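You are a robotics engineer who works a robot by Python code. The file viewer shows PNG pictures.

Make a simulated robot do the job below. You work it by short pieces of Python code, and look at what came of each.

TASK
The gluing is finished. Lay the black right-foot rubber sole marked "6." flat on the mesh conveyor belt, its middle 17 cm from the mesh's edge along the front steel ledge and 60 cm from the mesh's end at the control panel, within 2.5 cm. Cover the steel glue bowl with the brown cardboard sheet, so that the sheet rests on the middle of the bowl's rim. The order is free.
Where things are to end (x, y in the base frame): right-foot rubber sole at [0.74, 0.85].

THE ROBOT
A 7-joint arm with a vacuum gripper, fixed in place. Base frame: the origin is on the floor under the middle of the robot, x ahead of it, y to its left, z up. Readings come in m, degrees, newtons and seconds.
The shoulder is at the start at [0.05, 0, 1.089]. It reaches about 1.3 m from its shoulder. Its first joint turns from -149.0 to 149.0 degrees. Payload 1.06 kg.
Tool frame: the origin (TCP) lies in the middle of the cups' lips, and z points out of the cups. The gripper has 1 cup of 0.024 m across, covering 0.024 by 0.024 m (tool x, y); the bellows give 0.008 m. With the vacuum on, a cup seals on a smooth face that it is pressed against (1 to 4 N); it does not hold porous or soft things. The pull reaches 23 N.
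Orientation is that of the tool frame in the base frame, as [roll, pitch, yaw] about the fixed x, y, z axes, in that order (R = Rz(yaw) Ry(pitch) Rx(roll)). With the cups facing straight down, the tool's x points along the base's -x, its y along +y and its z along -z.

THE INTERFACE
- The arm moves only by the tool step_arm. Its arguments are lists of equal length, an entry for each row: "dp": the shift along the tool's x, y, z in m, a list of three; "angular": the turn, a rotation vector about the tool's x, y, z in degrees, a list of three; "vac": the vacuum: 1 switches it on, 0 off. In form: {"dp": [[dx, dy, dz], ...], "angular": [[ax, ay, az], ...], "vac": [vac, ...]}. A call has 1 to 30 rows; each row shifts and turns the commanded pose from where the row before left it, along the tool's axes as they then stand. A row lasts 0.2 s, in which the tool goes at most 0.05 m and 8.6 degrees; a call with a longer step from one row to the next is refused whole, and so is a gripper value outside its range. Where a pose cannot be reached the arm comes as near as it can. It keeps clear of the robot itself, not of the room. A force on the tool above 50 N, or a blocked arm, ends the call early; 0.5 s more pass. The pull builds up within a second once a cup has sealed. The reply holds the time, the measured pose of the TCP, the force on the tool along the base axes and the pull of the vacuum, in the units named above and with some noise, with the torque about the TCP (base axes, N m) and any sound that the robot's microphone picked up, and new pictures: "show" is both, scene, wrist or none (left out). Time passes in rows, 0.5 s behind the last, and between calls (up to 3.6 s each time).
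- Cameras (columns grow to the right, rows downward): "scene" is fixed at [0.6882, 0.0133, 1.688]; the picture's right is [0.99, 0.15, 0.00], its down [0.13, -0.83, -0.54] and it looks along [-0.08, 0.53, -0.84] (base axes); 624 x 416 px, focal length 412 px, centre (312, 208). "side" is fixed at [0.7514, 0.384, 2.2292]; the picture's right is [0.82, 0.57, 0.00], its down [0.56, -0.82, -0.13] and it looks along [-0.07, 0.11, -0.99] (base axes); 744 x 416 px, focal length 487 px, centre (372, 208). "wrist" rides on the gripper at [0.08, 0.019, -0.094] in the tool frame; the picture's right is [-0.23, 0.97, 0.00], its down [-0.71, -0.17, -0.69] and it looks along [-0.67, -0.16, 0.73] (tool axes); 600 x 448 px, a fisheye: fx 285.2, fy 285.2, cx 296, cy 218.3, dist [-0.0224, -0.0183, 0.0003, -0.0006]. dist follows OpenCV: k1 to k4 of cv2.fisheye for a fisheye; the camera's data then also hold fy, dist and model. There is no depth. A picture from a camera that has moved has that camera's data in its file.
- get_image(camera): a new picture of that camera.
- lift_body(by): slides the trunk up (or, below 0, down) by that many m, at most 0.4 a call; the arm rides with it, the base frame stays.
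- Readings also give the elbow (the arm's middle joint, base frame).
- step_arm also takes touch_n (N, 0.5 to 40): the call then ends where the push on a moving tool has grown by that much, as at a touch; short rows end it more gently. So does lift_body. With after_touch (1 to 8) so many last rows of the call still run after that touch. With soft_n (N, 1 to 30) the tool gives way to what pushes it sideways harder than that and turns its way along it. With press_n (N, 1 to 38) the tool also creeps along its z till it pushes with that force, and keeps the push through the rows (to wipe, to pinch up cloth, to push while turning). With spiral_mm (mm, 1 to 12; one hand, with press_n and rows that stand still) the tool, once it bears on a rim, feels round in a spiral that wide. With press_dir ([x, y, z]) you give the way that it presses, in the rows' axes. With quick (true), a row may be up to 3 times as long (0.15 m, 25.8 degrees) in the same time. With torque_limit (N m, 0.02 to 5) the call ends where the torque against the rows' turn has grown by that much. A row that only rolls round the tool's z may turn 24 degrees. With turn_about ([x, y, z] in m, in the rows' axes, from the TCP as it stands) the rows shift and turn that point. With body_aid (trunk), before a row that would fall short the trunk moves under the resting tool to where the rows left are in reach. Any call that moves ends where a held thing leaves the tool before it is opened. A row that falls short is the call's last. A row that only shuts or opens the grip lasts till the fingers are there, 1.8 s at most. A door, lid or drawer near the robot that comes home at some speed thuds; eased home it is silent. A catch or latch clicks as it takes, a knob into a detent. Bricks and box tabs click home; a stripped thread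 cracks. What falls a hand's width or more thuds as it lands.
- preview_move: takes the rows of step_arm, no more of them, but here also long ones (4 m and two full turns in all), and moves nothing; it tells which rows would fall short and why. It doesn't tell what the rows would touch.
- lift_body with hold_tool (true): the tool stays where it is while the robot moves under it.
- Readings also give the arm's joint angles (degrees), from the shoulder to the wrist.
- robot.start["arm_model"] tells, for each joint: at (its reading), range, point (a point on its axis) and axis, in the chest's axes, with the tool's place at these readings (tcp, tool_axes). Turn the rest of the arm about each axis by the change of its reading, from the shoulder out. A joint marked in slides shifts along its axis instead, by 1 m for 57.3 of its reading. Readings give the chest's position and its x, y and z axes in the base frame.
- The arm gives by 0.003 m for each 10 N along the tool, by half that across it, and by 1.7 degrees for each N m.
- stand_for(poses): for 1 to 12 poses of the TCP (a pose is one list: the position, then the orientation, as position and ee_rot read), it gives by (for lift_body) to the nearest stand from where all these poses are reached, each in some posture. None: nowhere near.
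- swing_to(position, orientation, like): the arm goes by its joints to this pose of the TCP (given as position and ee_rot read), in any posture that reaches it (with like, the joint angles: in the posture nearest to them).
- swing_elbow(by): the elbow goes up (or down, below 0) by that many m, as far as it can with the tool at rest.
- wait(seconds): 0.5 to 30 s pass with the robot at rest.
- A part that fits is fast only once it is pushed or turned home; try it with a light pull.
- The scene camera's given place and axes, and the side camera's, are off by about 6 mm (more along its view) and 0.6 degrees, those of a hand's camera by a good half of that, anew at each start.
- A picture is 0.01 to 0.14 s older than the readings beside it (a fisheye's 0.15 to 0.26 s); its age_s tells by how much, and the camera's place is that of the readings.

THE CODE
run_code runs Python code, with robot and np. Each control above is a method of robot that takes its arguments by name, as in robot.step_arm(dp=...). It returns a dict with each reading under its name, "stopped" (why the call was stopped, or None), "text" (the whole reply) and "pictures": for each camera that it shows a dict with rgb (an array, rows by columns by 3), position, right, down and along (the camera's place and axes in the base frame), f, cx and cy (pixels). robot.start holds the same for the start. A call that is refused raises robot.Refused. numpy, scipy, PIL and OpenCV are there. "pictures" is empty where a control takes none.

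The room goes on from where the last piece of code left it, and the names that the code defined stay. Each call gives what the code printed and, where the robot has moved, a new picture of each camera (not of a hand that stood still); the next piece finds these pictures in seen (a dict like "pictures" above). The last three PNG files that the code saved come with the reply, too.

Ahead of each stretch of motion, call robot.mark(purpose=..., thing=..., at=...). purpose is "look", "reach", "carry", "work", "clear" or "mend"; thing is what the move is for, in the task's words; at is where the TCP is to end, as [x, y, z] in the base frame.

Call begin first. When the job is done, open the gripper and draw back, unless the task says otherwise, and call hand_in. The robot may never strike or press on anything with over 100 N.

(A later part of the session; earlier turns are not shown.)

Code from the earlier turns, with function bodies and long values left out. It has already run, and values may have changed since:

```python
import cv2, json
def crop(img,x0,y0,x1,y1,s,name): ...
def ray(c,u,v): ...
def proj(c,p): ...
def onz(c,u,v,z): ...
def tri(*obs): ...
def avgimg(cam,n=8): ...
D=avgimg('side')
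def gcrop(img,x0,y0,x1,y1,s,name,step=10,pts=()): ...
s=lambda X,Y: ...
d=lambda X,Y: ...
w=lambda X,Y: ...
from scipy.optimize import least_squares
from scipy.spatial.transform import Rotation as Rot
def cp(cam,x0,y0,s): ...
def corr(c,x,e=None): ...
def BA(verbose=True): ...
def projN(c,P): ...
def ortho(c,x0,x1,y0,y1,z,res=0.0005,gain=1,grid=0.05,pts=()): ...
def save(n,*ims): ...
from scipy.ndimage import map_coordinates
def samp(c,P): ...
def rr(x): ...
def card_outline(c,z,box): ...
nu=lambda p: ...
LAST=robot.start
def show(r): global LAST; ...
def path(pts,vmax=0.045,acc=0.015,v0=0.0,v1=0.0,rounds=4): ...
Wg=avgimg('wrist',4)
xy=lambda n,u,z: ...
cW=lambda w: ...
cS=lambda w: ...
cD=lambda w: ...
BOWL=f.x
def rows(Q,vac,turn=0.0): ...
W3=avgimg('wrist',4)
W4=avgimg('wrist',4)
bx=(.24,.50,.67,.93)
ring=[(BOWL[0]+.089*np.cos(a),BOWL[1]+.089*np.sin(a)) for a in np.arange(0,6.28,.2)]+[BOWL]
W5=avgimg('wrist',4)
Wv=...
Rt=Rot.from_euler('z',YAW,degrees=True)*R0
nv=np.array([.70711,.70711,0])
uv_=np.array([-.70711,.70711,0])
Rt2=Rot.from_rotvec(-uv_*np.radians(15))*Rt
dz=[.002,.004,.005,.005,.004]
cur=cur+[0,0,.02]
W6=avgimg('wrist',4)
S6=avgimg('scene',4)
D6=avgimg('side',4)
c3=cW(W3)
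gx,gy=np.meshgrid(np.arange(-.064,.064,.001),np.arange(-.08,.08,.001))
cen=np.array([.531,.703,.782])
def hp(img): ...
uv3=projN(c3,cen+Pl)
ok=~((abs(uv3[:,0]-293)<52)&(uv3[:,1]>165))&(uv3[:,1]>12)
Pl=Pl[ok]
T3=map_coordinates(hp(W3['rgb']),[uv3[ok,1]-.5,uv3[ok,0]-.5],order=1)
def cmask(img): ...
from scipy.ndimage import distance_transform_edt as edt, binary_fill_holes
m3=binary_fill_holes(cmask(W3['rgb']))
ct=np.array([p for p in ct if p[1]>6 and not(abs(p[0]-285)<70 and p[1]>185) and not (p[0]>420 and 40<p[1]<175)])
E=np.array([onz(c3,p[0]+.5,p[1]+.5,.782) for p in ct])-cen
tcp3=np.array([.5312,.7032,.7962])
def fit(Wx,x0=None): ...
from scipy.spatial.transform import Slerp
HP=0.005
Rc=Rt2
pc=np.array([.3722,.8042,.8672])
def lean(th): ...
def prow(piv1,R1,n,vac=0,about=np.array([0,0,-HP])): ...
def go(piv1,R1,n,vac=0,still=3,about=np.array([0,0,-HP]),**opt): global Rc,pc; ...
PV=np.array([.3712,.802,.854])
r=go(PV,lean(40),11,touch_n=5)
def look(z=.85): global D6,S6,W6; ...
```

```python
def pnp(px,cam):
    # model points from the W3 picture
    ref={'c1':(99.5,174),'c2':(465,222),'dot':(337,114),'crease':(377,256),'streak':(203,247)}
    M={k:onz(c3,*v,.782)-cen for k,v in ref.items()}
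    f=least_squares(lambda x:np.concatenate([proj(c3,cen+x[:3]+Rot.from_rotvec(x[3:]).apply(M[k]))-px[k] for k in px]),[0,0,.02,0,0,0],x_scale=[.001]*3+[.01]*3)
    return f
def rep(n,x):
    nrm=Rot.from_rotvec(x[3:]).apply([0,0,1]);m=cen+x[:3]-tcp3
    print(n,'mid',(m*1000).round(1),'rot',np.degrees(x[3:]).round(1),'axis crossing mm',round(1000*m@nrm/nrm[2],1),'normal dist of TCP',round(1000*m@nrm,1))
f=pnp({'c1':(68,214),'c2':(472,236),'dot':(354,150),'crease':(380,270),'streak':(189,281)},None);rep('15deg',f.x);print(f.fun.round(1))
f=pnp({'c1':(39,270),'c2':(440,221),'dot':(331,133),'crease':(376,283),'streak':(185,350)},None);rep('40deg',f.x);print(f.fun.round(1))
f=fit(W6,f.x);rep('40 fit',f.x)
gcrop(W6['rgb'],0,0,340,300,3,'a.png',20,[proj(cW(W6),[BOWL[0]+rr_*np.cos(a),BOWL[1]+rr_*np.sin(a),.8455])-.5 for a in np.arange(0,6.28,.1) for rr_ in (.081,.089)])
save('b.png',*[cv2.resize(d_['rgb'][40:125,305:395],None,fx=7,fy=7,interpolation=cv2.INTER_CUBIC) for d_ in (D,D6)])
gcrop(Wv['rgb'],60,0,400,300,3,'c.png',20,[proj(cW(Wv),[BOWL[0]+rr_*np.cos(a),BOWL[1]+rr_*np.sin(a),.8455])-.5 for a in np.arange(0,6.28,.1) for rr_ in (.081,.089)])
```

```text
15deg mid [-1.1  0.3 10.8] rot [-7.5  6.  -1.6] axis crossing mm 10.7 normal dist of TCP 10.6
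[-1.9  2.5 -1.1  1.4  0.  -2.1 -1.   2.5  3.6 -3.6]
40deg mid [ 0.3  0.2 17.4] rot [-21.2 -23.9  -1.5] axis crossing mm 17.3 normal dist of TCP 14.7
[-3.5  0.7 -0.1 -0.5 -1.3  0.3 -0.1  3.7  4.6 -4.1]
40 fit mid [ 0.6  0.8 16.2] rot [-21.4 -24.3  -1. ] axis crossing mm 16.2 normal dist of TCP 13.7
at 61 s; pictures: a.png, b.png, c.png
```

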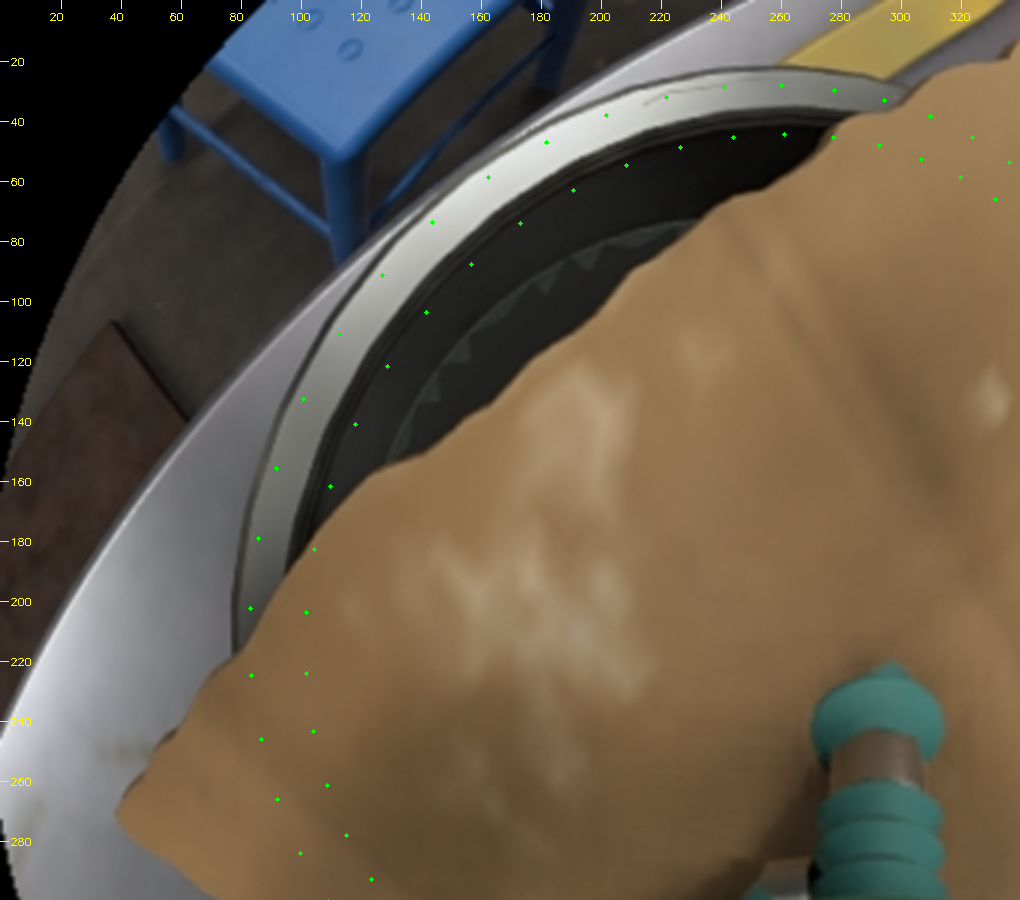

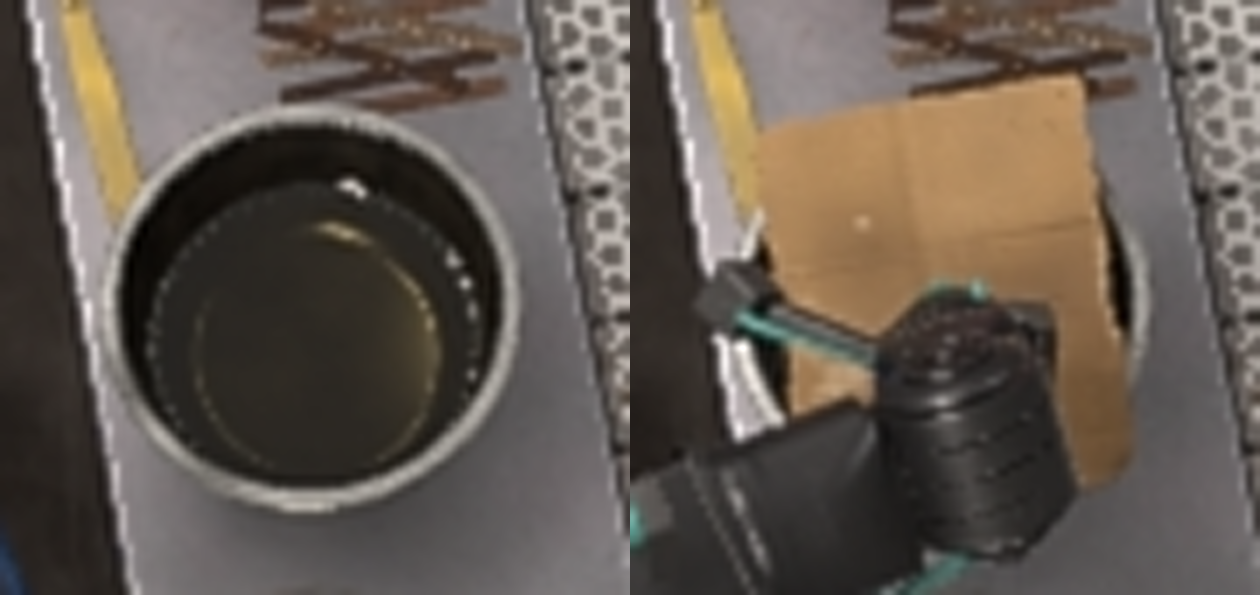

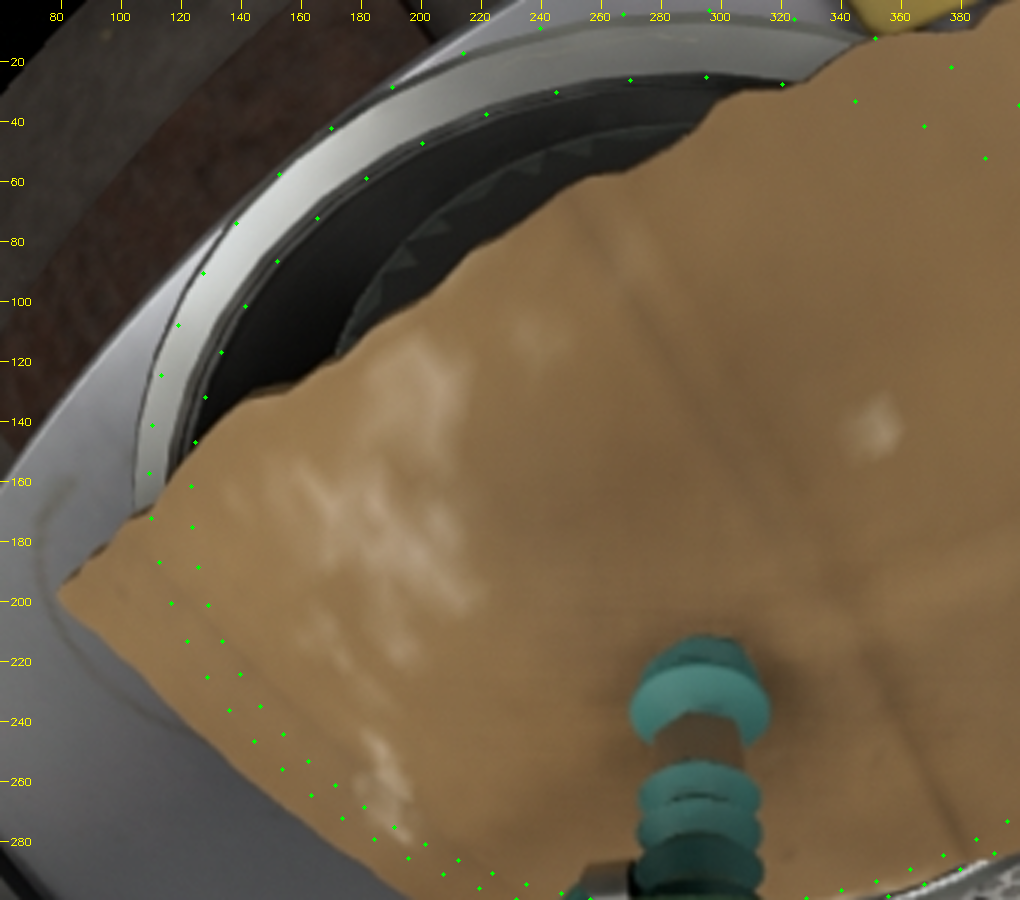

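```python
Bc=np.array([BOWL[0],BOWL[1],0])
A0=np.zeros(3)
robot.mark(purpose='mend',thing='brown cardboard sheet',at=(Bc+.024*nv+[0,0,.8395]).tolist())
kw,p1,R1=prow([.3712,.802,.861],Rt,9)
Q=path([p1,Bc+.024*nv+[0,0,.856],Bc+.024*nv+[0,0,.847]],vmax=.008,acc=.004)
k2=rows(Q,0)
r=robot.step_arm(**{k:kw[k]+k2[k] for k in kw});show(r);pc,Rc=Q[-1].copy(),Rt
Wx=avgimg('wrist',2);f=fit(Wx);rep('upright',f.x)
if abs(f.x[0])<.006 and abs(f.x[1])<.006:
    r=go(Bc+.024*nv+[0,0,.8395],Rt,5,about=A0,touch_n=2)
look();f=fit(W6,f.x+[0,0,.004,0,0,0]);rep('lowered',f.x)
```

```text
{'stopped': None, 'clock': 64.2, 'position': [0.3871, 0.8178, 0.8472], 'ee_rot': [179.9, 0.1, -150.1], 'ft_force': [-0.1, 0.5, -0.5], 'torque': [-0.04, 0.02, 0.03], 'pull': 0.1, 'joint angles': [-67.6, 86.8, 11.8, 11.4, -0.1, -86.7, 37.7]}
["joints allow a turn about the tool's z of: [130.0, -210.0]"]
upright mid [-0.3  0.5  9.7] rot [-0.   0.3 -0.4] axis crossing mm 9.7 normal dist of TCP 9.7
{'stopped': "stopped in row 6: the force on the tool changed by as much as was asked; the commanded pose now lies on the row's line, as far along as the tool got", 'clock': 65.9, 'position': [0.3873, 0.8171, 0.8412], 'ee_rot': [179.9, 0.1, -150.1], 'ft_force': [0.0, 0.5, 1.7], 'torque': [0.0, -0.01, 0.0], 'pull': 0.1, 'joint angles': [-67.6, 86.4, 11.8, 11.4, -0.1, -86.3, 37.7]}
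["joints allow a turn about the tool's z of: [130.0, -210.0]", "stopped in row 6: the force on the tool changed by as much as was asked; the commanded pose now lies on the row's line, as far along as the tool got"]
lowered mid [-0.4  1.3 13.5] rot [-0.1  0.6 -0.4] axis crossing mm 13.5 normal dist of TCP 13.5
at 66 s; pictures: scene, wrist, side, a.png, b.png
```

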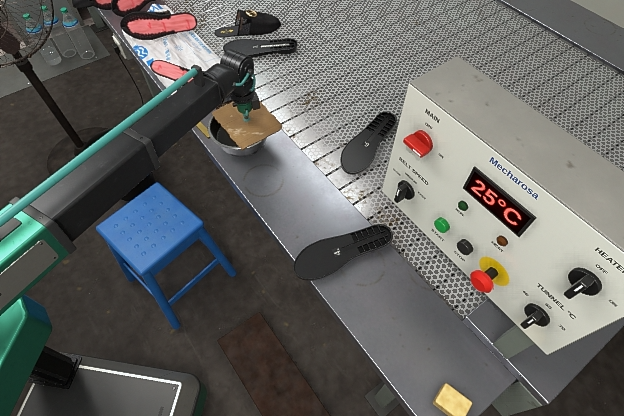

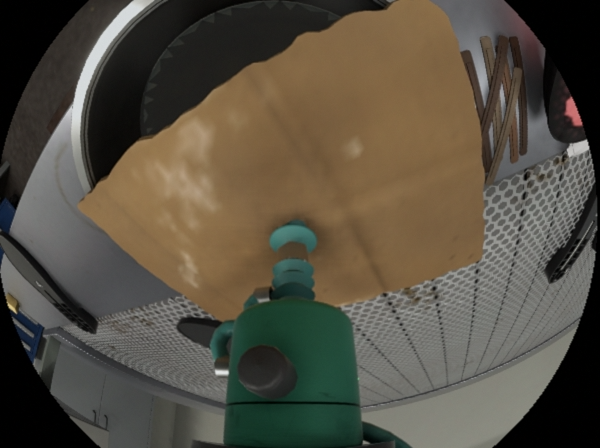

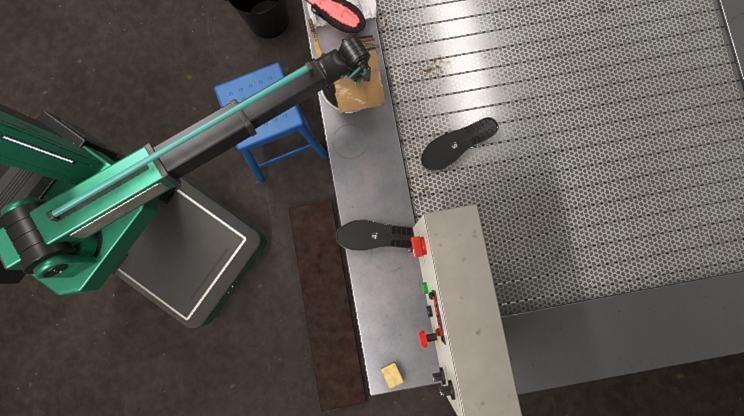

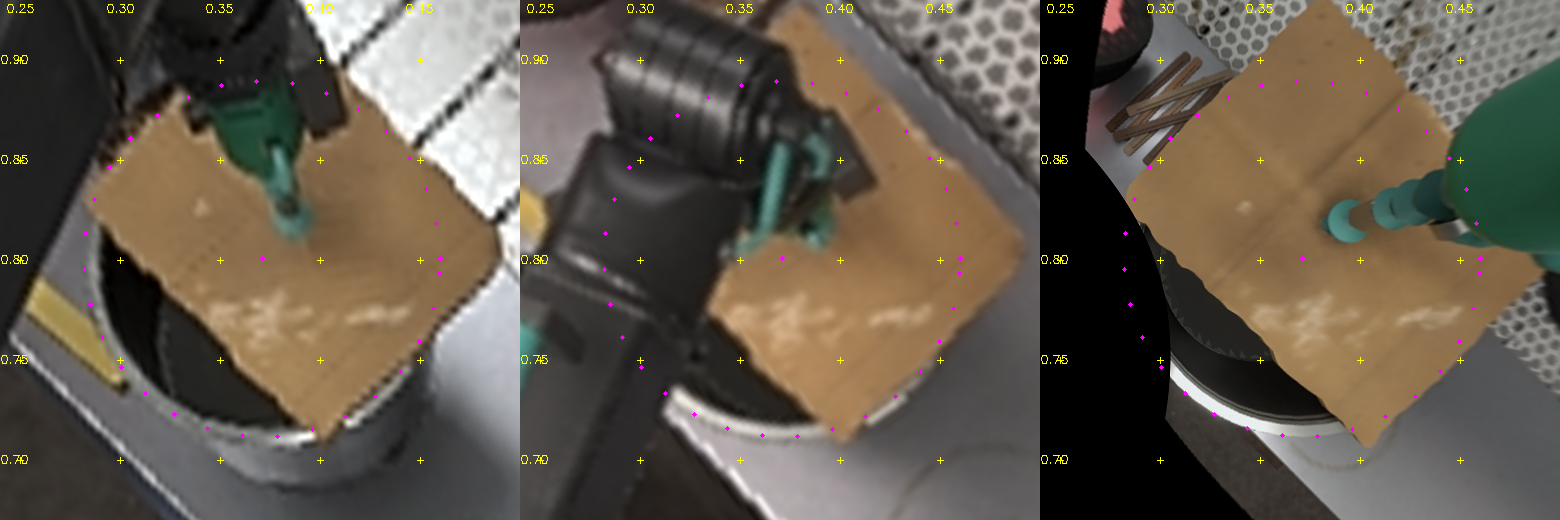

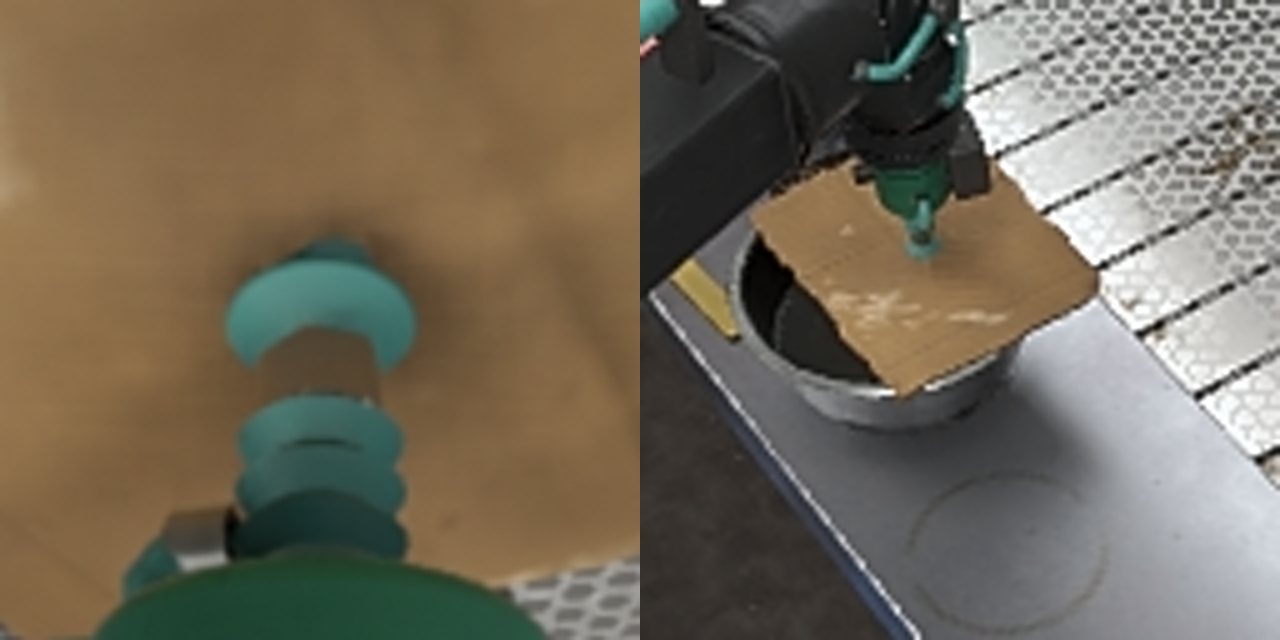

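```python
GM=np.ones((448,600),np.uint8)
cv2.fillPoly(GM,[np.array([[258,188],[328,188],[326,290],[362,296],[372,448],[200,448],[200,320],[240,282],[260,280]])],0)
yy,xx=np.mgrid[:448,:600];GM[np.hypot(xx-296,yy-218)>292]=0;GM[:4]=0
from scipy.ndimage import gaussian_filter
def cm2(img):
    im=img.astype(np.float32);R_,G_,B_=im[...,0],im[...,1],im[...,2]
    m=((R_-B_>0.25*R_+4)&(G_>.62*R_)&(G_<.86*R_)&(G_>B_+8)).astype(np.uint8)
    m=cv2.morphologyEx(m,cv2.MORPH_CLOSE,np.ones((3,3)));m=cv2.morphologyEx(m,cv2.MORPH_OPEN,np.ones((3,3)))
    n,l,st,_=cv2.connectedComponentsWithStats(m);return binary_fill_holes(np.isin(l,[i for i in range(1,n) if st[i,4]>2500]))
def fit2(Wx,x0):
    H=hp(Wx['rgb']);m=cm2(Wx['rgb']);sd=edt(~m)-edt(m)+m;x=np.array(x0,float)
    def uvs(x,P): return projN(c3,cen+x[:3]+Rot.from_rotvec(x[3:]).apply(P))-.5
    def val(u): return map_coordinates(cv2.erode(GM,np.ones((9,9))),[u[:,1],u[:,0]],order=0)>0
    for it in range(3):
        a=val(uvs(x,Pl));b=val(uvs(x,E));wt=0 if it==0 else 20
        def rs(x):
            u=uvs(x,Pl[a]);e=uvs(x,E[b])
            return np.r_[(map_coordinates(H,[u[:,1],u[:,0]],order=1,mode='nearest')-T3[a])*wt,map_coordinates(sd,[e[:,1],e[:,0]],order=1,mode='nearest')*.5,np.repeat(x[3:5]-[0,.003],20)*(200 if it==0 else 50)]
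        f=least_squares(rs,x,x_scale=[.001]*3+[.01]*3,loss='soft_l1');x=f.x
    return f
def track(x0):
    global XS,Wx
    Wx=avgimg('wrist',4)
    f=min([fit2(Wx,x) for x in x0],key=lambda f:f.cost/len(f.fun));XS=f.x
    nrm=Rot.from_rotvec(XS[3:]).apply([0,0,1]);m=cen+XS[:3]-tcp3;h=m@nrm/nrm[2]
    w=np.array(LAST['position'])+m+[.001,-.001,0]-Bc
    print('h %.1f | sheet-cup n %.1f u %.1f | sheet-bowl n %.1f u %.1f | rot'%(h*1e3,m@nv*1e3,m@uv_*1e3,w@nv*1e3,w@uv_*1e3),np.degrees(XS[3:]).round(1),round(f.cost))
    return h,m
def rel(d,n,vac=0,**opt):
    t=np.linspace(0,1,n+1);t=.5*t+.5*(3*t**2-2*t**3)
    r=robot.step_arm(**rows(np.outer(t,d),vac),**opt)
    global LAST;LAST=r;print(r['stopped'],r['position'],r['ft_force'],r['pull']);return r
XS=f.x;track([XS])
robot.mark(purpose='mend',thing='brown cardboard sheet',at=(Bc-.062*nv+[0,0,.8435]).tolist())
rel([0,0,.0032],2);h,m=track([XS-[0,0,.003,0,0,0]])
if .0099<h<.0112:
    rel(-.015*nv,5,touch_n=2);h,m=track([XS,XS+np.r_[.015*nv,0,0,0],XS+np.r_[.007*nv,0,0,0]])
```

```text
h 13.5 | sheet-cup n 0.8 u 1.3 | sheet-bowl n 24.0 u -0.2 | rot [-0.  -0.  -0.4] 275
None [0.3879, 0.8176, 0.8434] [0.0, 0.0, -0.8] 0.0
h 11.6 | sheet-cup n 0.8 u 1.3 | sheet-bowl n 24.8 u -0.3 | rot [-0.  -0.  -0.4] 276
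at 67 s; pictures: scene, wrist, side
```

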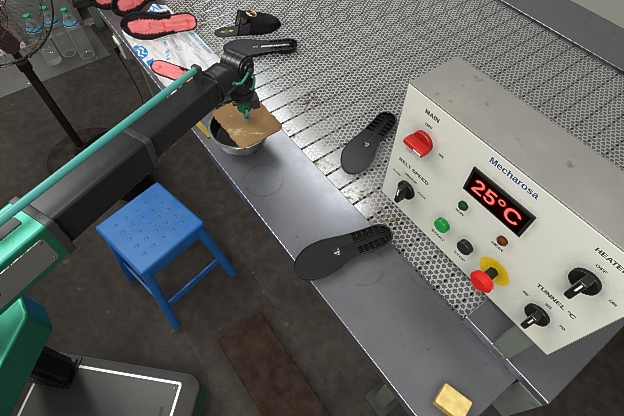

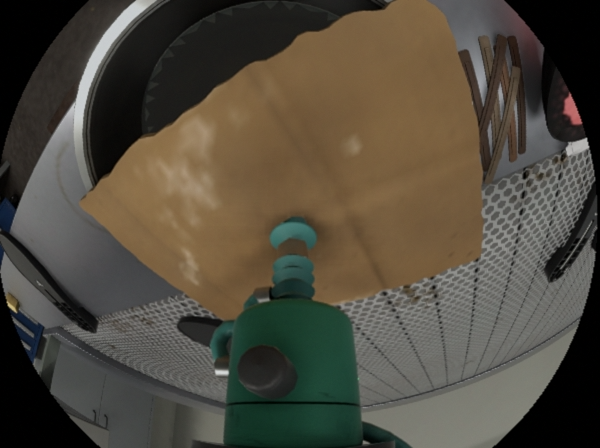

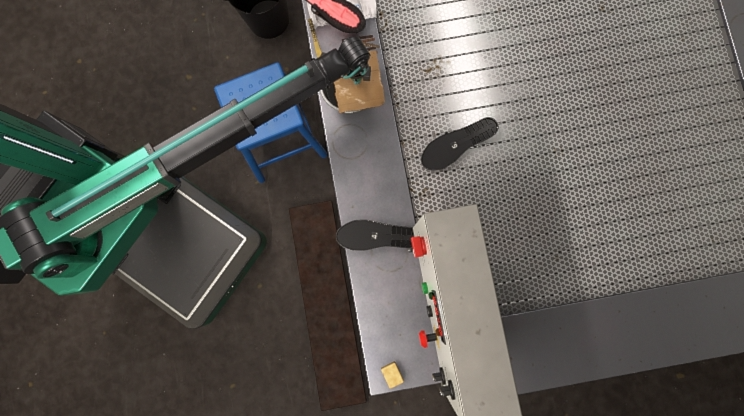

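```python
def cupcomp(Wx):
    def prof(w):
        im=w['rgb'].astype(float)[215:275,284:302].mean(1);return (im[:,1]-im[:,0])/(im.sum(1)+1)
    a=prof(Wv);b=prof(Wx);t=np.arange(14,48)
    s=np.arange(-3,10,.05);e=[np.sum((np.interp(t+x,np.arange(60),b)-a[t])**2) for x in s];return round(s[np.argmin(e)]/2.05,2)
print('cup pushed in mm: before',cupcomp(W6),'now',cupcomp(Wx),'free',cupcomp(W3),'vac on',cupcomp(W5))
rel([0,0,.0011],1);h,m=track([XS]);print(cupcomp(Wx))
if .0099<h<.0112:
    rel(-.015*nv,5,touch_n=2);h,m=track([XS,XS+np.r_[.015*nv,0,0,0],XS+np.r_[.007*nv,0,0,0]]);print(cupcomp(Wx))
```

```text
cup pushed in mm: before 2.24 now 0.54 free 0.1 vac on -0.02
None [0.3873, 0.8191, 0.845] [0.5, -0.2, -0.7] 0.2
h 10.5 | sheet-cup n 0.7 u 1.0 | sheet-bowl n 25.3 u 0.9 | rot [ 0.  -0.  -0.4] 277
0.15
None [0.3782, 0.8077, 0.8441] [-0.3, 0.3, -0.3] 0.0
h 9.7 | sheet-cup n 2.0 u 1.7 | sheet-bowl n 12.1 u -0.1 | rot [-0.   0.  -0.6] 242
-0.05
at 69 s; pictures: scene, wrist, side
```

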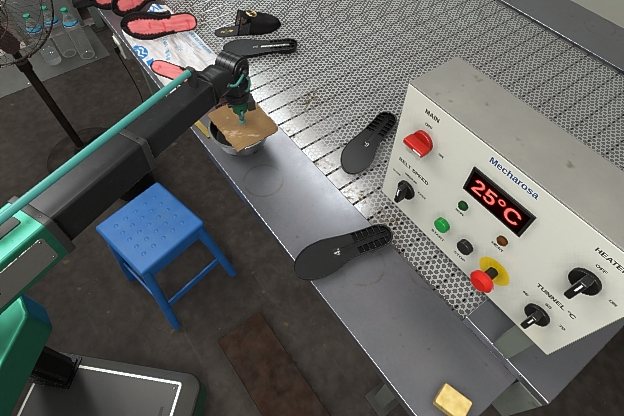

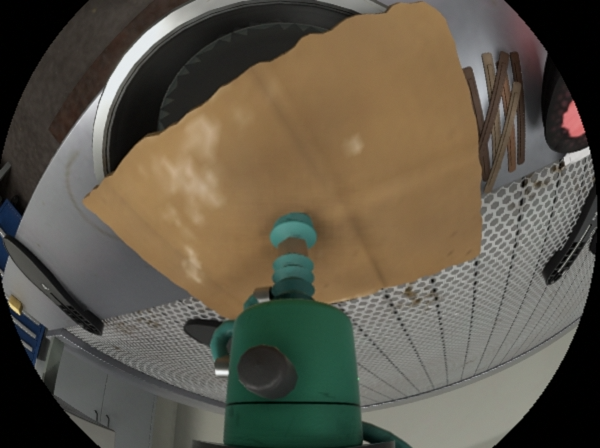

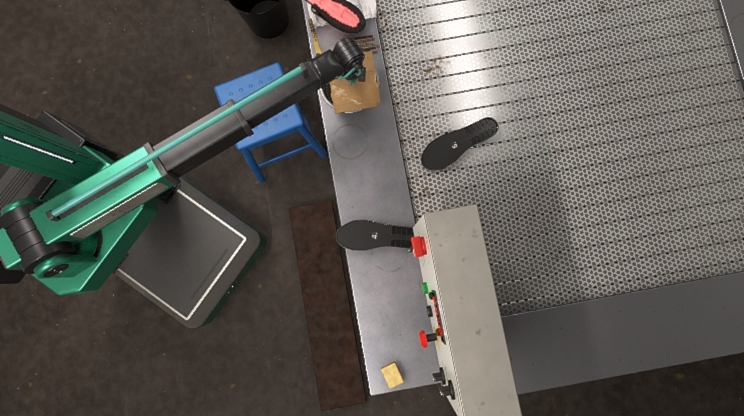

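```python
Q=np.array([[0,0,0],.001*nv+[0,0,.0025],.007*nv+[0,0,.003],.014*nv+[0,0,.003],.018*nv+[0,0,.002],.018*nv+[0,0,.0005],.018*nv+[0,0,-.0005]])
r=robot.step_arm(**rows(Q,0));LAST=r;print(r['position'],r['stopped'])
h,m=track([XS]);print(cupcomp(Wx))
if .0100<h<.0108:
    rel(-.010*nv,5,touch_n=2);h,m=track([XS,XS+np.r_[.010*nv,0,0,0],XS+np.r_[.005*nv,0,0,0]]);print(cupcomp(Wx))
```

```text
[0.3908, 0.8188, 0.8455] None
h 9.7 | sheet-cup n 2.1 u 1.9 | sheet-bowl n 28.9 u -0.9 | rot [-0.2  0.  -0.5] 320
-0.05
at 70 s; pictures: scene, wrist, side
```

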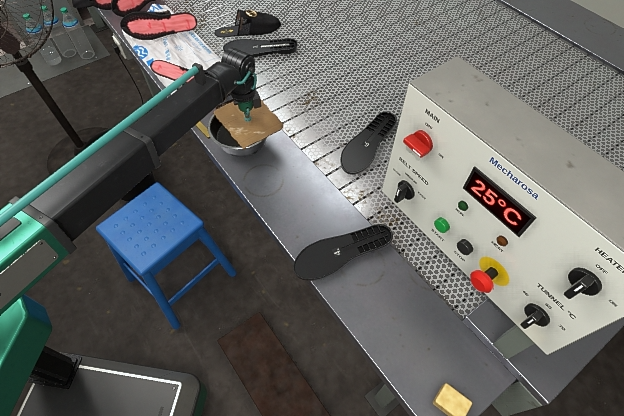

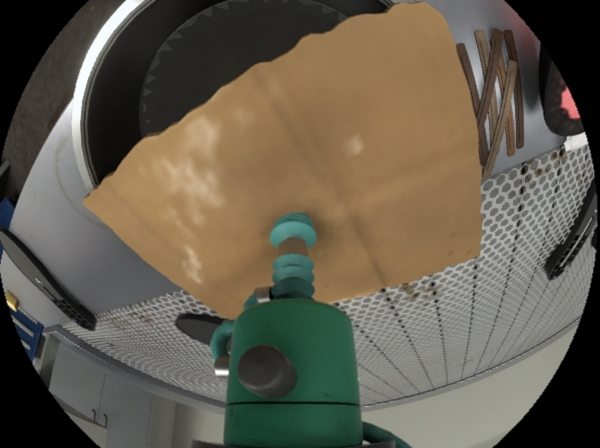

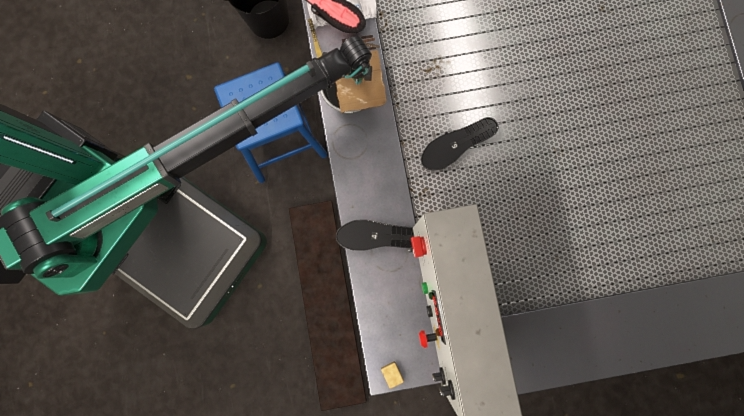

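```python
Wref=W6;cref=cW(Wref)
def hp2(img):
    g=np.log(img.astype(np.float32).mean(2)+15);return cv2.GaussianBlur(g,(0,0),1.0)-cv2.GaussianBlur(g,(0,0),3)
def freemask(img): return (cv2.erode((GM*(~cm2(img))).astype(np.uint8),np.ones((15,15)))>0)
Href=hp2(Wref['rgb']);fm=freemask(Wref['rgb']);gmag=np.hypot(*np.gradient(Href))
PR=[];TR=[]
for v,u in zip(*np.nonzero(fm&(gmag>.012))):
    p=onz(cref,u+.5,v+.5,.847);rd=np.hypot(*(p-Bc)[:2])
    if .078<rd<.093: PR.append(p);TR.append(Href[v,u]);continue
    if rd<.1 or (u+v)%2 or ray(cref,u+.5,v+.5)[1][2]>-.3: continue
    p=onz(cref,u+.5,v+.5,.771);n_,u_,_=nu(p)
    if .97<n_<1.2 and .17<u_<.6: PR.append(p);TR.append(Href[v,u]);continue
    p=onz(cref,u+.5,v+.5,.781);n_,u_,_=nu(p)
    if .81<n_<.95 and .39<u_<.485: PR.append(p);TR.append(Href[v,u])
PR=np.array(PR);TR=np.array(TR);print(len(PR))
tref=np.array([.3875,.8175,.8405])
def locate(Wx):
    H=hp2(Wx['rgb']);fm=freemask(Wx['rgb'])
    def cam(x):
        Rr=Rot.from_rotvec(x[3:]);c=dict(cref);c['position']=tref+x[:3]+Rr.apply(cref['position']-tref)
        for k in ('right','down','along'): c[k]=Rr.apply(cref[k])
        return c
    x=np.r_[Wx['position']-Wref['position'],0,0,0]
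    u=projN(cam(x),PR)-.5;a=map_coordinates(fm.astype(float),[u[:,1],u[:,0]],order=0)>0
    def rs(x):
        u=projN(cam(x),PR[a])-.5;return (map_coordinates(H,[u[:,1],u[:,0]],order=1,mode='nearest')-TR[a])*30
    f=least_squares(rs,x,x_scale=[.001]*3+[.005]*3,loss='soft_l1')
    w=tref+f.x[:3]-Bc
    print('cup-bowl n %.1f u %.1f  h_equiv %.2f'%(w@nv*1e3,w@uv_*1e3,13.5-f.x[2]*1e3),np.degrees(f.x[3:]).round(2),a.sum(),round(f.cost/a.sum(),2))
    return w@nv,.0135-f.x[2]
locate(Wx);locate(avgimg('wrist',4));locate(Wv);locate(W5)
```

```text
11715
cup-bowl n 27.6 u 0.4  h_equiv 9.06 [-0.02  0.02  0.02] 11157 0.15
cup-bowl n 27.6 u 0.4  h_equiv 9.06 [-0.02  0.02  0.02] 11130 0.15
cup-bowl n 0.5 u 0.4  h_equiv 9.22 [-0.08  0.13  0.35] 10359 0.7
cup-bowl n 0.7 u -0.5  h_equiv -3.96 [-0.03  0.17  0.37] 9706 0.79
at 70 s; pictures: none, as the robot has not moved
```

```python
rel([0,0,-.0013],1);h,m=track([XS]);cn,he=locate(Wx);print(cupcomp(Wx))
if .0100<h<.0108:
    rel(-.010*nv,6);h,m=track([XS,XS+np.r_[.010*nv,0,0,0],XS+np.r_[.005*nv,0,0,0]]);cn,he=locate(Wx);print(cupcomp(Wx))
```

```text
None [0.3902, 0.8202, 0.8431] [0.3, 0.0, 0.7] 0.1
h 11.1 | sheet-cup n 2.0 u 2.0 | sheet-bowl n 29.4 u 0.6 | rot [-0.1  0.  -0.5] 333
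cup-bowl n 27.5 u -0.2  h_equiv 11.17 [0.01 0.03 0.01] 11341 0.15
0.15
at 71 s; pictures: scene, wrist, side
```

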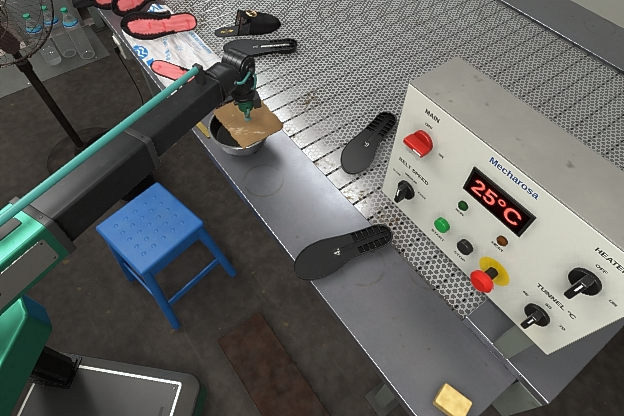

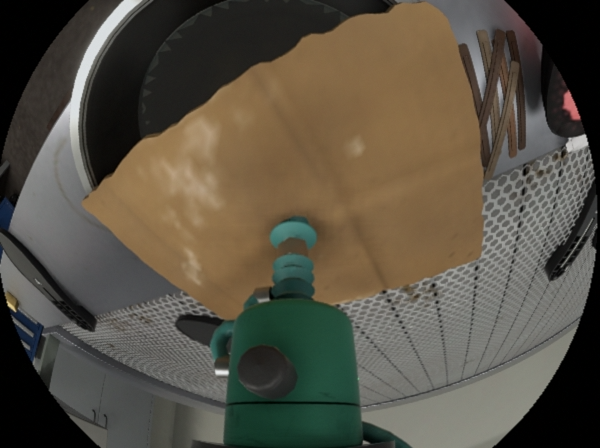

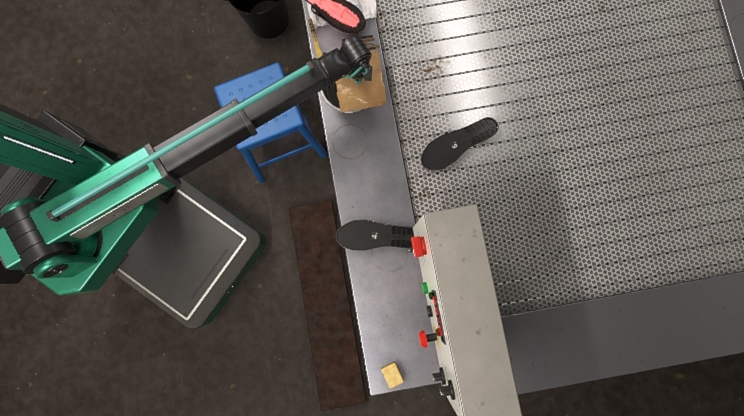

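```python
def slide(d,dz,n):
    global h,m,cn,he
    r=rel(-d*nv+[0,0,dz],n);print(r['joint angles'],r['chest position'])
    h,m=track([XS+np.r_[a*d*nv,0,0,0] for a in (0,.33,.66,1)]);cn,he=locate(Wx);print('comp',cupcomp(Wx))
slide(.010,.0005,5)
```

```text
None [0.3825, 0.8118, 0.8423] [0.7, 0.0, -0.4] 0.0
[-67.7, 86.5, 11.6, 11.2, -0.1, -86.4, 37.9] [-0.0002, 0.0001, 1.0904]
h 11.7 | sheet-cup n 10.5 u 1.8 | sheet-bowl n 26.5 u -0.0 | rot [-0.   0.  -0.5] 349
cup-bowl n 16.9 u -0.4  h_equiv 11.58 [-0.01 -0.01 -0.02] 11429 0.27
comp 0.46
at 72 s; pictures: scene, wrist, side
```

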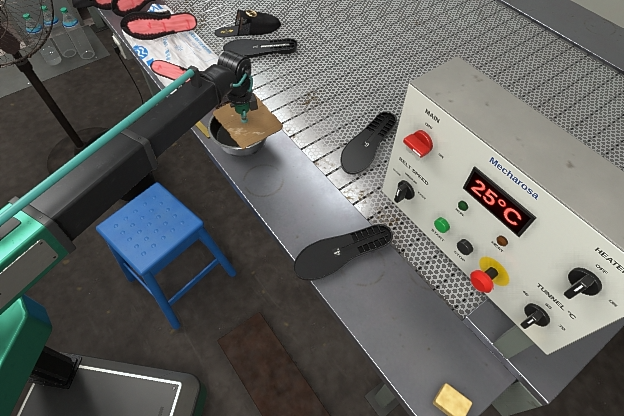

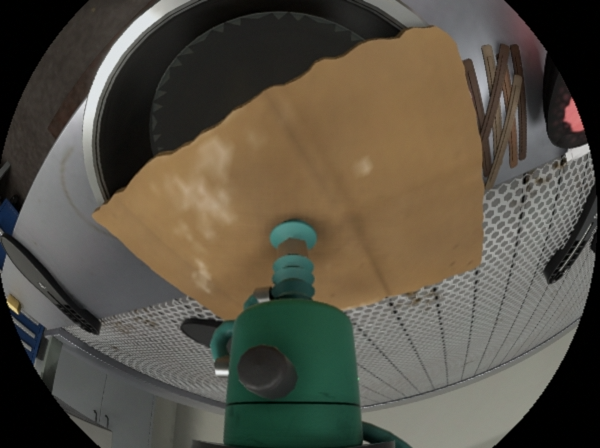

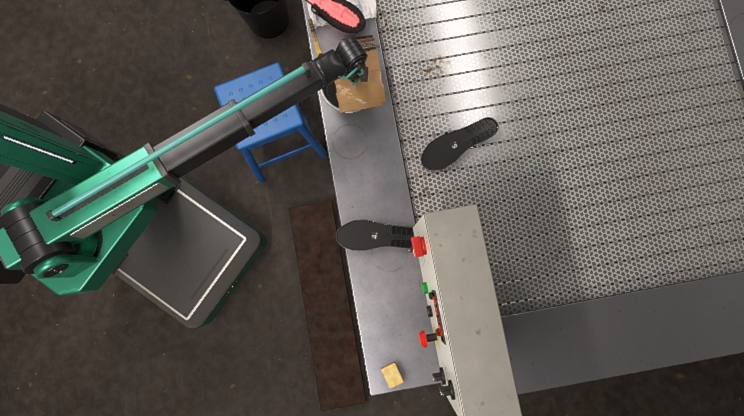

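```python
slide(.025,0.0,10)
```

```text
None [0.3648, 0.7942, 0.8421] [-0.4, 0.0, 0.1] 0.1
[-68.4, 86.4, 11.0, 10.5, -0.1, -86.3, 38.5] [-0.0002, 0.0001, 1.0904]
h 11.3 | sheet-cup n 15.5 u 1.6 | sheet-bowl n 6.6 u -0.2 | rot [-0.  -0.1 -0.5] 313
cup-bowl n -8.4 u -2.3  h_equiv 9.59 [-0.06  0.3   0.19] 10851 0.96
comp 0.22
at 74 s; pictures: scene, wrist, side
```

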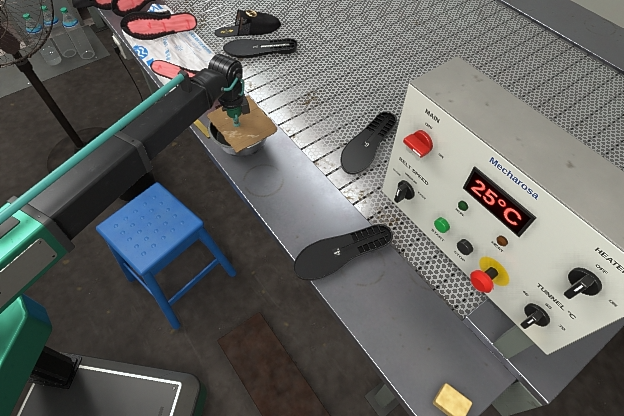

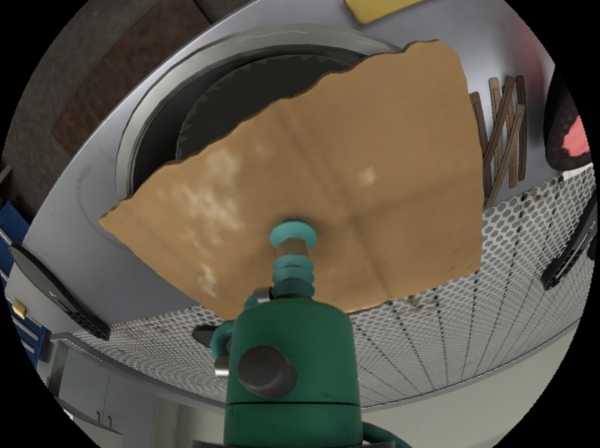

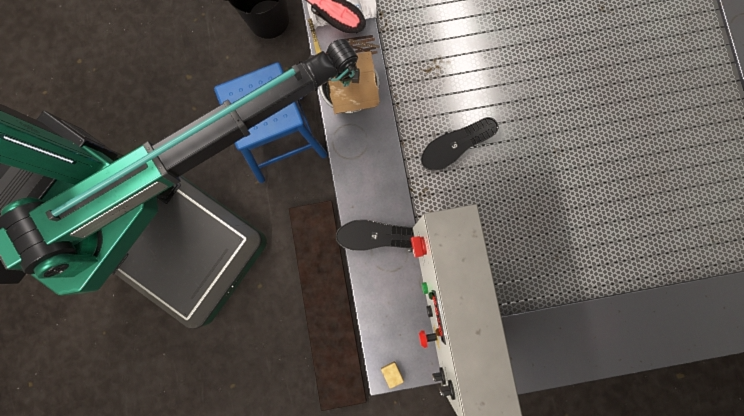

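```python
def slide(d,dz,n):
    global h,m,cn
    m0=m@nv
    t=np.linspace(0,1,n+1);s_=np.clip((t*n-.5)/(n-.5),0,1);z_=np.minimum(1,t*n)
    r=robot.step_arm(**rows(np.outer(s_,-d*nv)+np.outer(z_,[0,0,dz]),0))
    global LAST;LAST=r
    h,m=track([XS+np.r_[a*d*nv,0,0,0] for a in (0,.33,.66,1)]);cn=(np.array(r['position'])-Bc)@nv
    print('   dz %.2f gained %.1f of %.1f, cup n %.1f'%(dz*1e3,(m@nv-m0)*1e3,d*1e3,cn*1e3),'comp',cupcomp(Wx),r['stopped'],r['position'],r['ft_force'])
    return (m@nv-m0)/d
for i in range(3):
    dz=.8*(h-.01045) if h>.00985 else -.0006
    g=slide(.010,dz,5)
    if g<.4: break
```

```text
h 11.2 | sheet-cup n 25.9 u 1.4 | sheet-bowl n 8.2 u -0.1 | rot [ 0.  -0.1 -0.4] 366
   dz 0.65 gained 10.3 of 10.0, cup n -17.7 comp 0.15 None [0.3584, 0.7882, 0.844] [0.6, 0.9, 0.0]
h 10.1 | sheet-cup n 32.7 u 1.2 | sheet-bowl n 4.6 u 0.1 | rot [ 0.  -0.1 -0.4] 386
   dz 0.60 gained 6.8 of 10.0, cup n -28.1 comp 0.12 None [0.3508, 0.7811, 0.8432] [0.0, 0.3, 0.4]
h 10.9 | sheet-cup n 40.9 u 1.6 | sheet-bowl n 2.9 u 0.3 | rot [-0.   0.1 -0.4] 449
   dz -0.26 gained 8.2 of 10.0, cup n -38.0 comp 0.1 None [0.3439, 0.774, 0.845] [-1.0, -0.7, -0.2]
at 79 s; pictures: scene, wrist, side
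```

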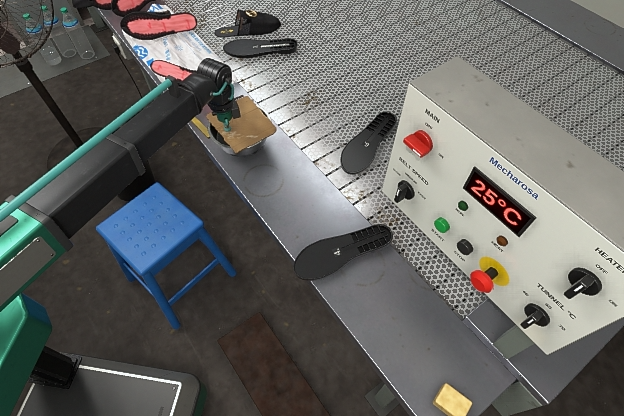

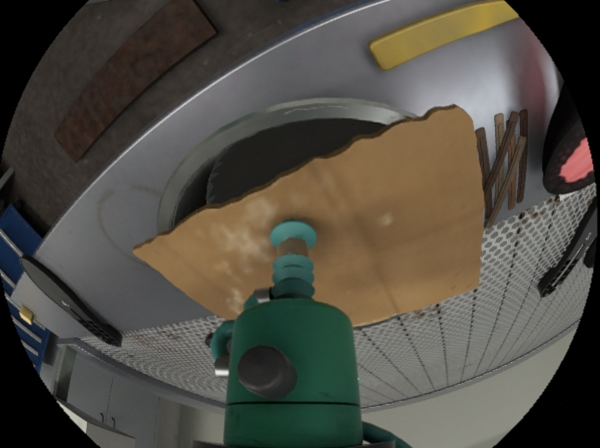

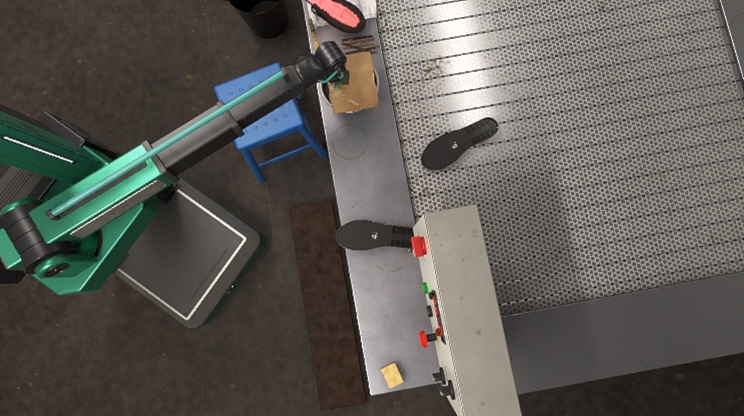

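```python
Q=np.array([[0,0,0],[0,0,-.0013],[0,0,-.0013]]+[a*nv+[0,0,-.0013] for a in (.002,.006,.011,.016,.021,.026,.029,.030)]+[.030*nv+[0,0,.0001]]*3)
r=robot.step_arm(**rows(Q,0));LAST=r;print(r['position'],r['stopped'],r['ft_force'])
h,m=track([XS-np.r_[a*.03*nv,0,0,0] for a in (0,.2,.4,.6,.8,1)]);print(cupcomp(Wx))
```

```text
[0.3658, 0.794, 0.8451] None [0.4, -0.3, 0.1]
h 9.8 | sheet-cup n 19.7 u 1.9 | sheet-bowl n 11.3 u -0.8 | rot [ 0.  -0.1 -0.3] 327
0.12
at 81 s; pictures: scene, wrist, side
```

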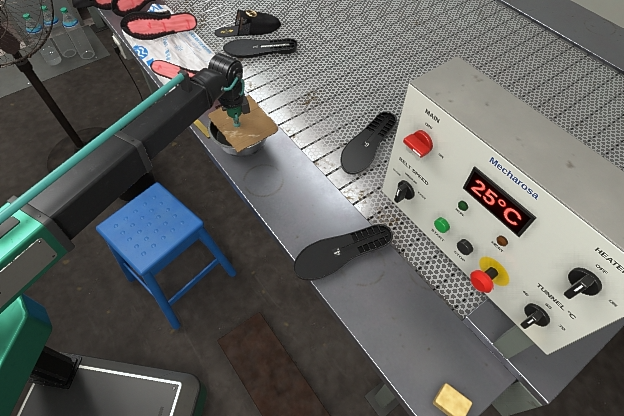

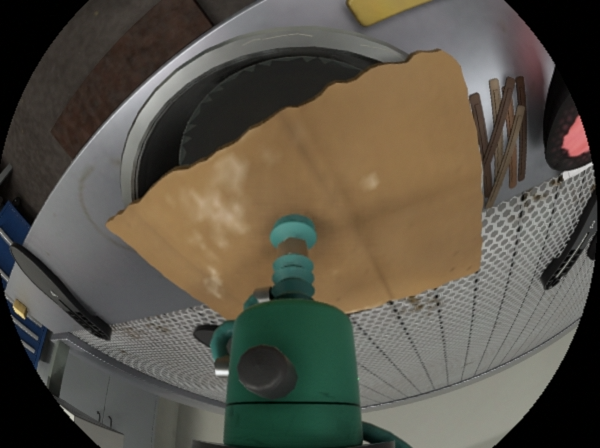

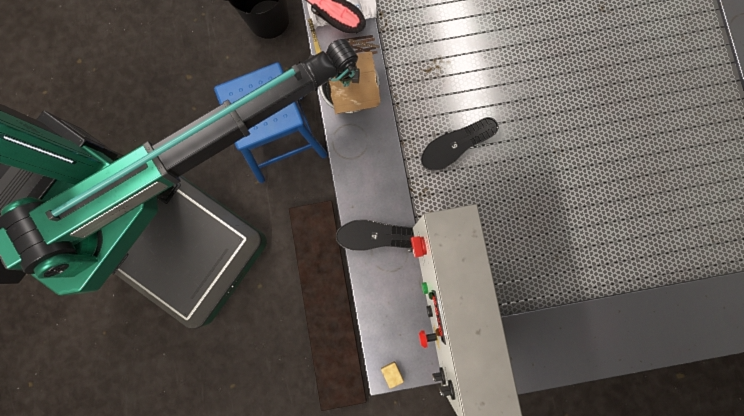

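```python
Q=np.array([[0,0,0],[0,0,.003]]+[a*nv+[0,0,.003] for a in (.002,.007,.013,.019,.024,.027)]+[.027*nv+[0,0,z] for z in (.001,-.0004,-.0004,-.0004,-.0004,-.0004,-.0004,-.0004)])
r=robot.step_arm(**rows(Q,0));LAST=r;print(r['position'],r['stopped'],r['ft_force'])
h,m=track([XS-np.r_[a*.027*nv,0,0,0] for a in (0,.2,.4,.6,.8,1)]);print(cupcomp(Wx));locate(Wx)
```

```text
[0.3856, 0.815, 0.8445] None [-0.8, -0.5, -0.1]
h 10.2 | sheet-cup n 19.2 u 1.9 | sheet-bowl n 39.7 u 0.1 | rot [ 0.  -0.1  0.3] 411
0.15
cup-bowl n 19.6 u -0.3  h_equiv 10.18 [-0.04 -0.   -0.01] 10969 0.22
at 85 s; pictures: scene, wrist, side
```

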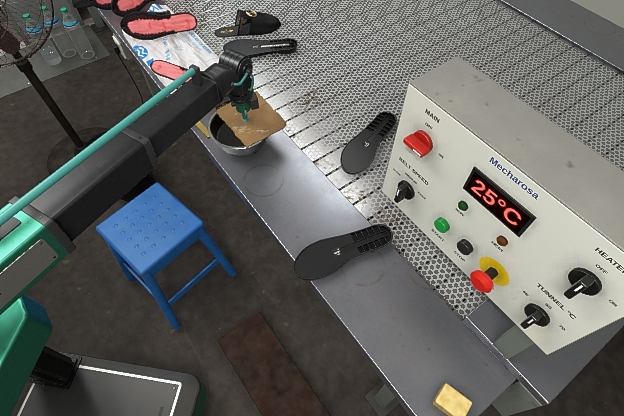

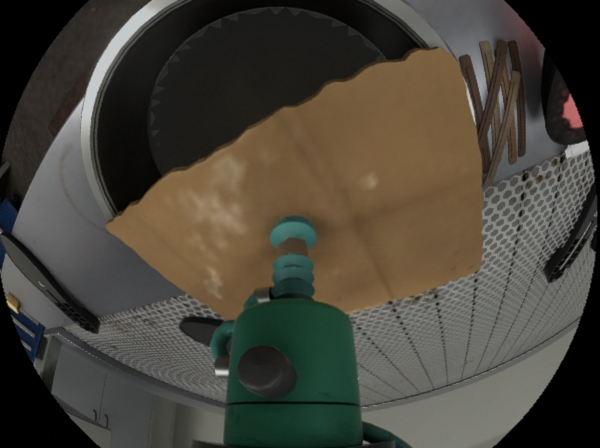

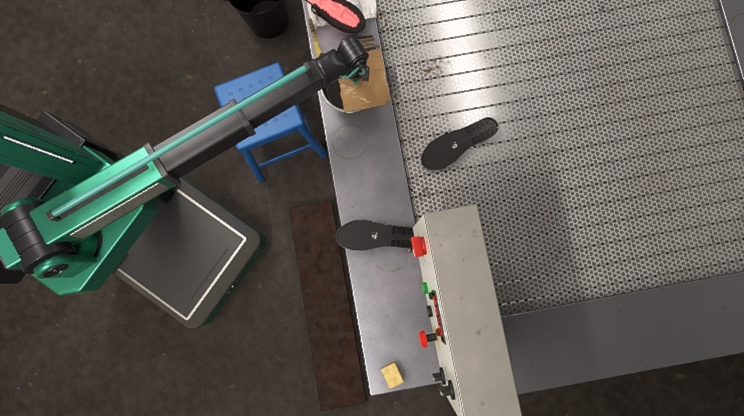

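```python
for i in range(5):
    dz=.5*(h-.0108) if h>.00985 else -.0006
    g=slide(.010,dz,5)
    if g<.4 or m@nv>.06: break
```

```text
h 10.2 | sheet-cup n 27.5 u 1.2 | sheet-bowl n 36.5 u -0.2 | rot [ 0.1 -0.2  0.3] 446
   dz -0.28 gained 8.3 of 10.0, cup n 9.0 comp 0.12 None [0.3772, 0.8071, 0.8433] [-0.4, 0.4, 0.3]
h 10.0 | sheet-cup n 37.1 u 2.1 | sheet-bowl n 36.4 u -0.3 | rot [ 0.1 -0.4  0.4] 482
   dz -0.28 gained 9.6 of 10.0, cup n -0.6 comp 0.1 None [0.3711, 0.7996, 0.8438] [-0.5, 0.5, 0.6]
h 10.5 | sheet-cup n 46.2 u 2.8 | sheet-bowl n 35.0 u -0.2 | rot [ 0.1 -0.4  0.5] 511
   dz -0.39 gained 9.1 of 10.0, cup n -11.2 comp 0.1 None [0.364, 0.7918, 0.8434] [1.0, 0.4, 0.0]
h 10.9 | sheet-cup n 57.9 u 2.2 | sheet-bowl n 37.9 u -1.0 | rot [-0.  -0.5  0.3] 555
   dz -0.17 gained 11.7 of 10.0, cup n -20.1 comp 0.49 None [0.3579, 0.7853, 0.8424] [0.0, -0.5, -0.5]
h 10.9 | sheet-cup n 65.7 u 2.9 | sheet-bowl n 35.4 u 0.5 | rot [-0.1 -0.6  0.2] 604
   dz 0.07 gained 7.8 of 10.0, cup n -30.3 comp 0.46 None [0.3501, 0.7786, 0.8436] [-0.8, -0.7, 0.3]
at 91 s; pictures: scene, wrist, side
```

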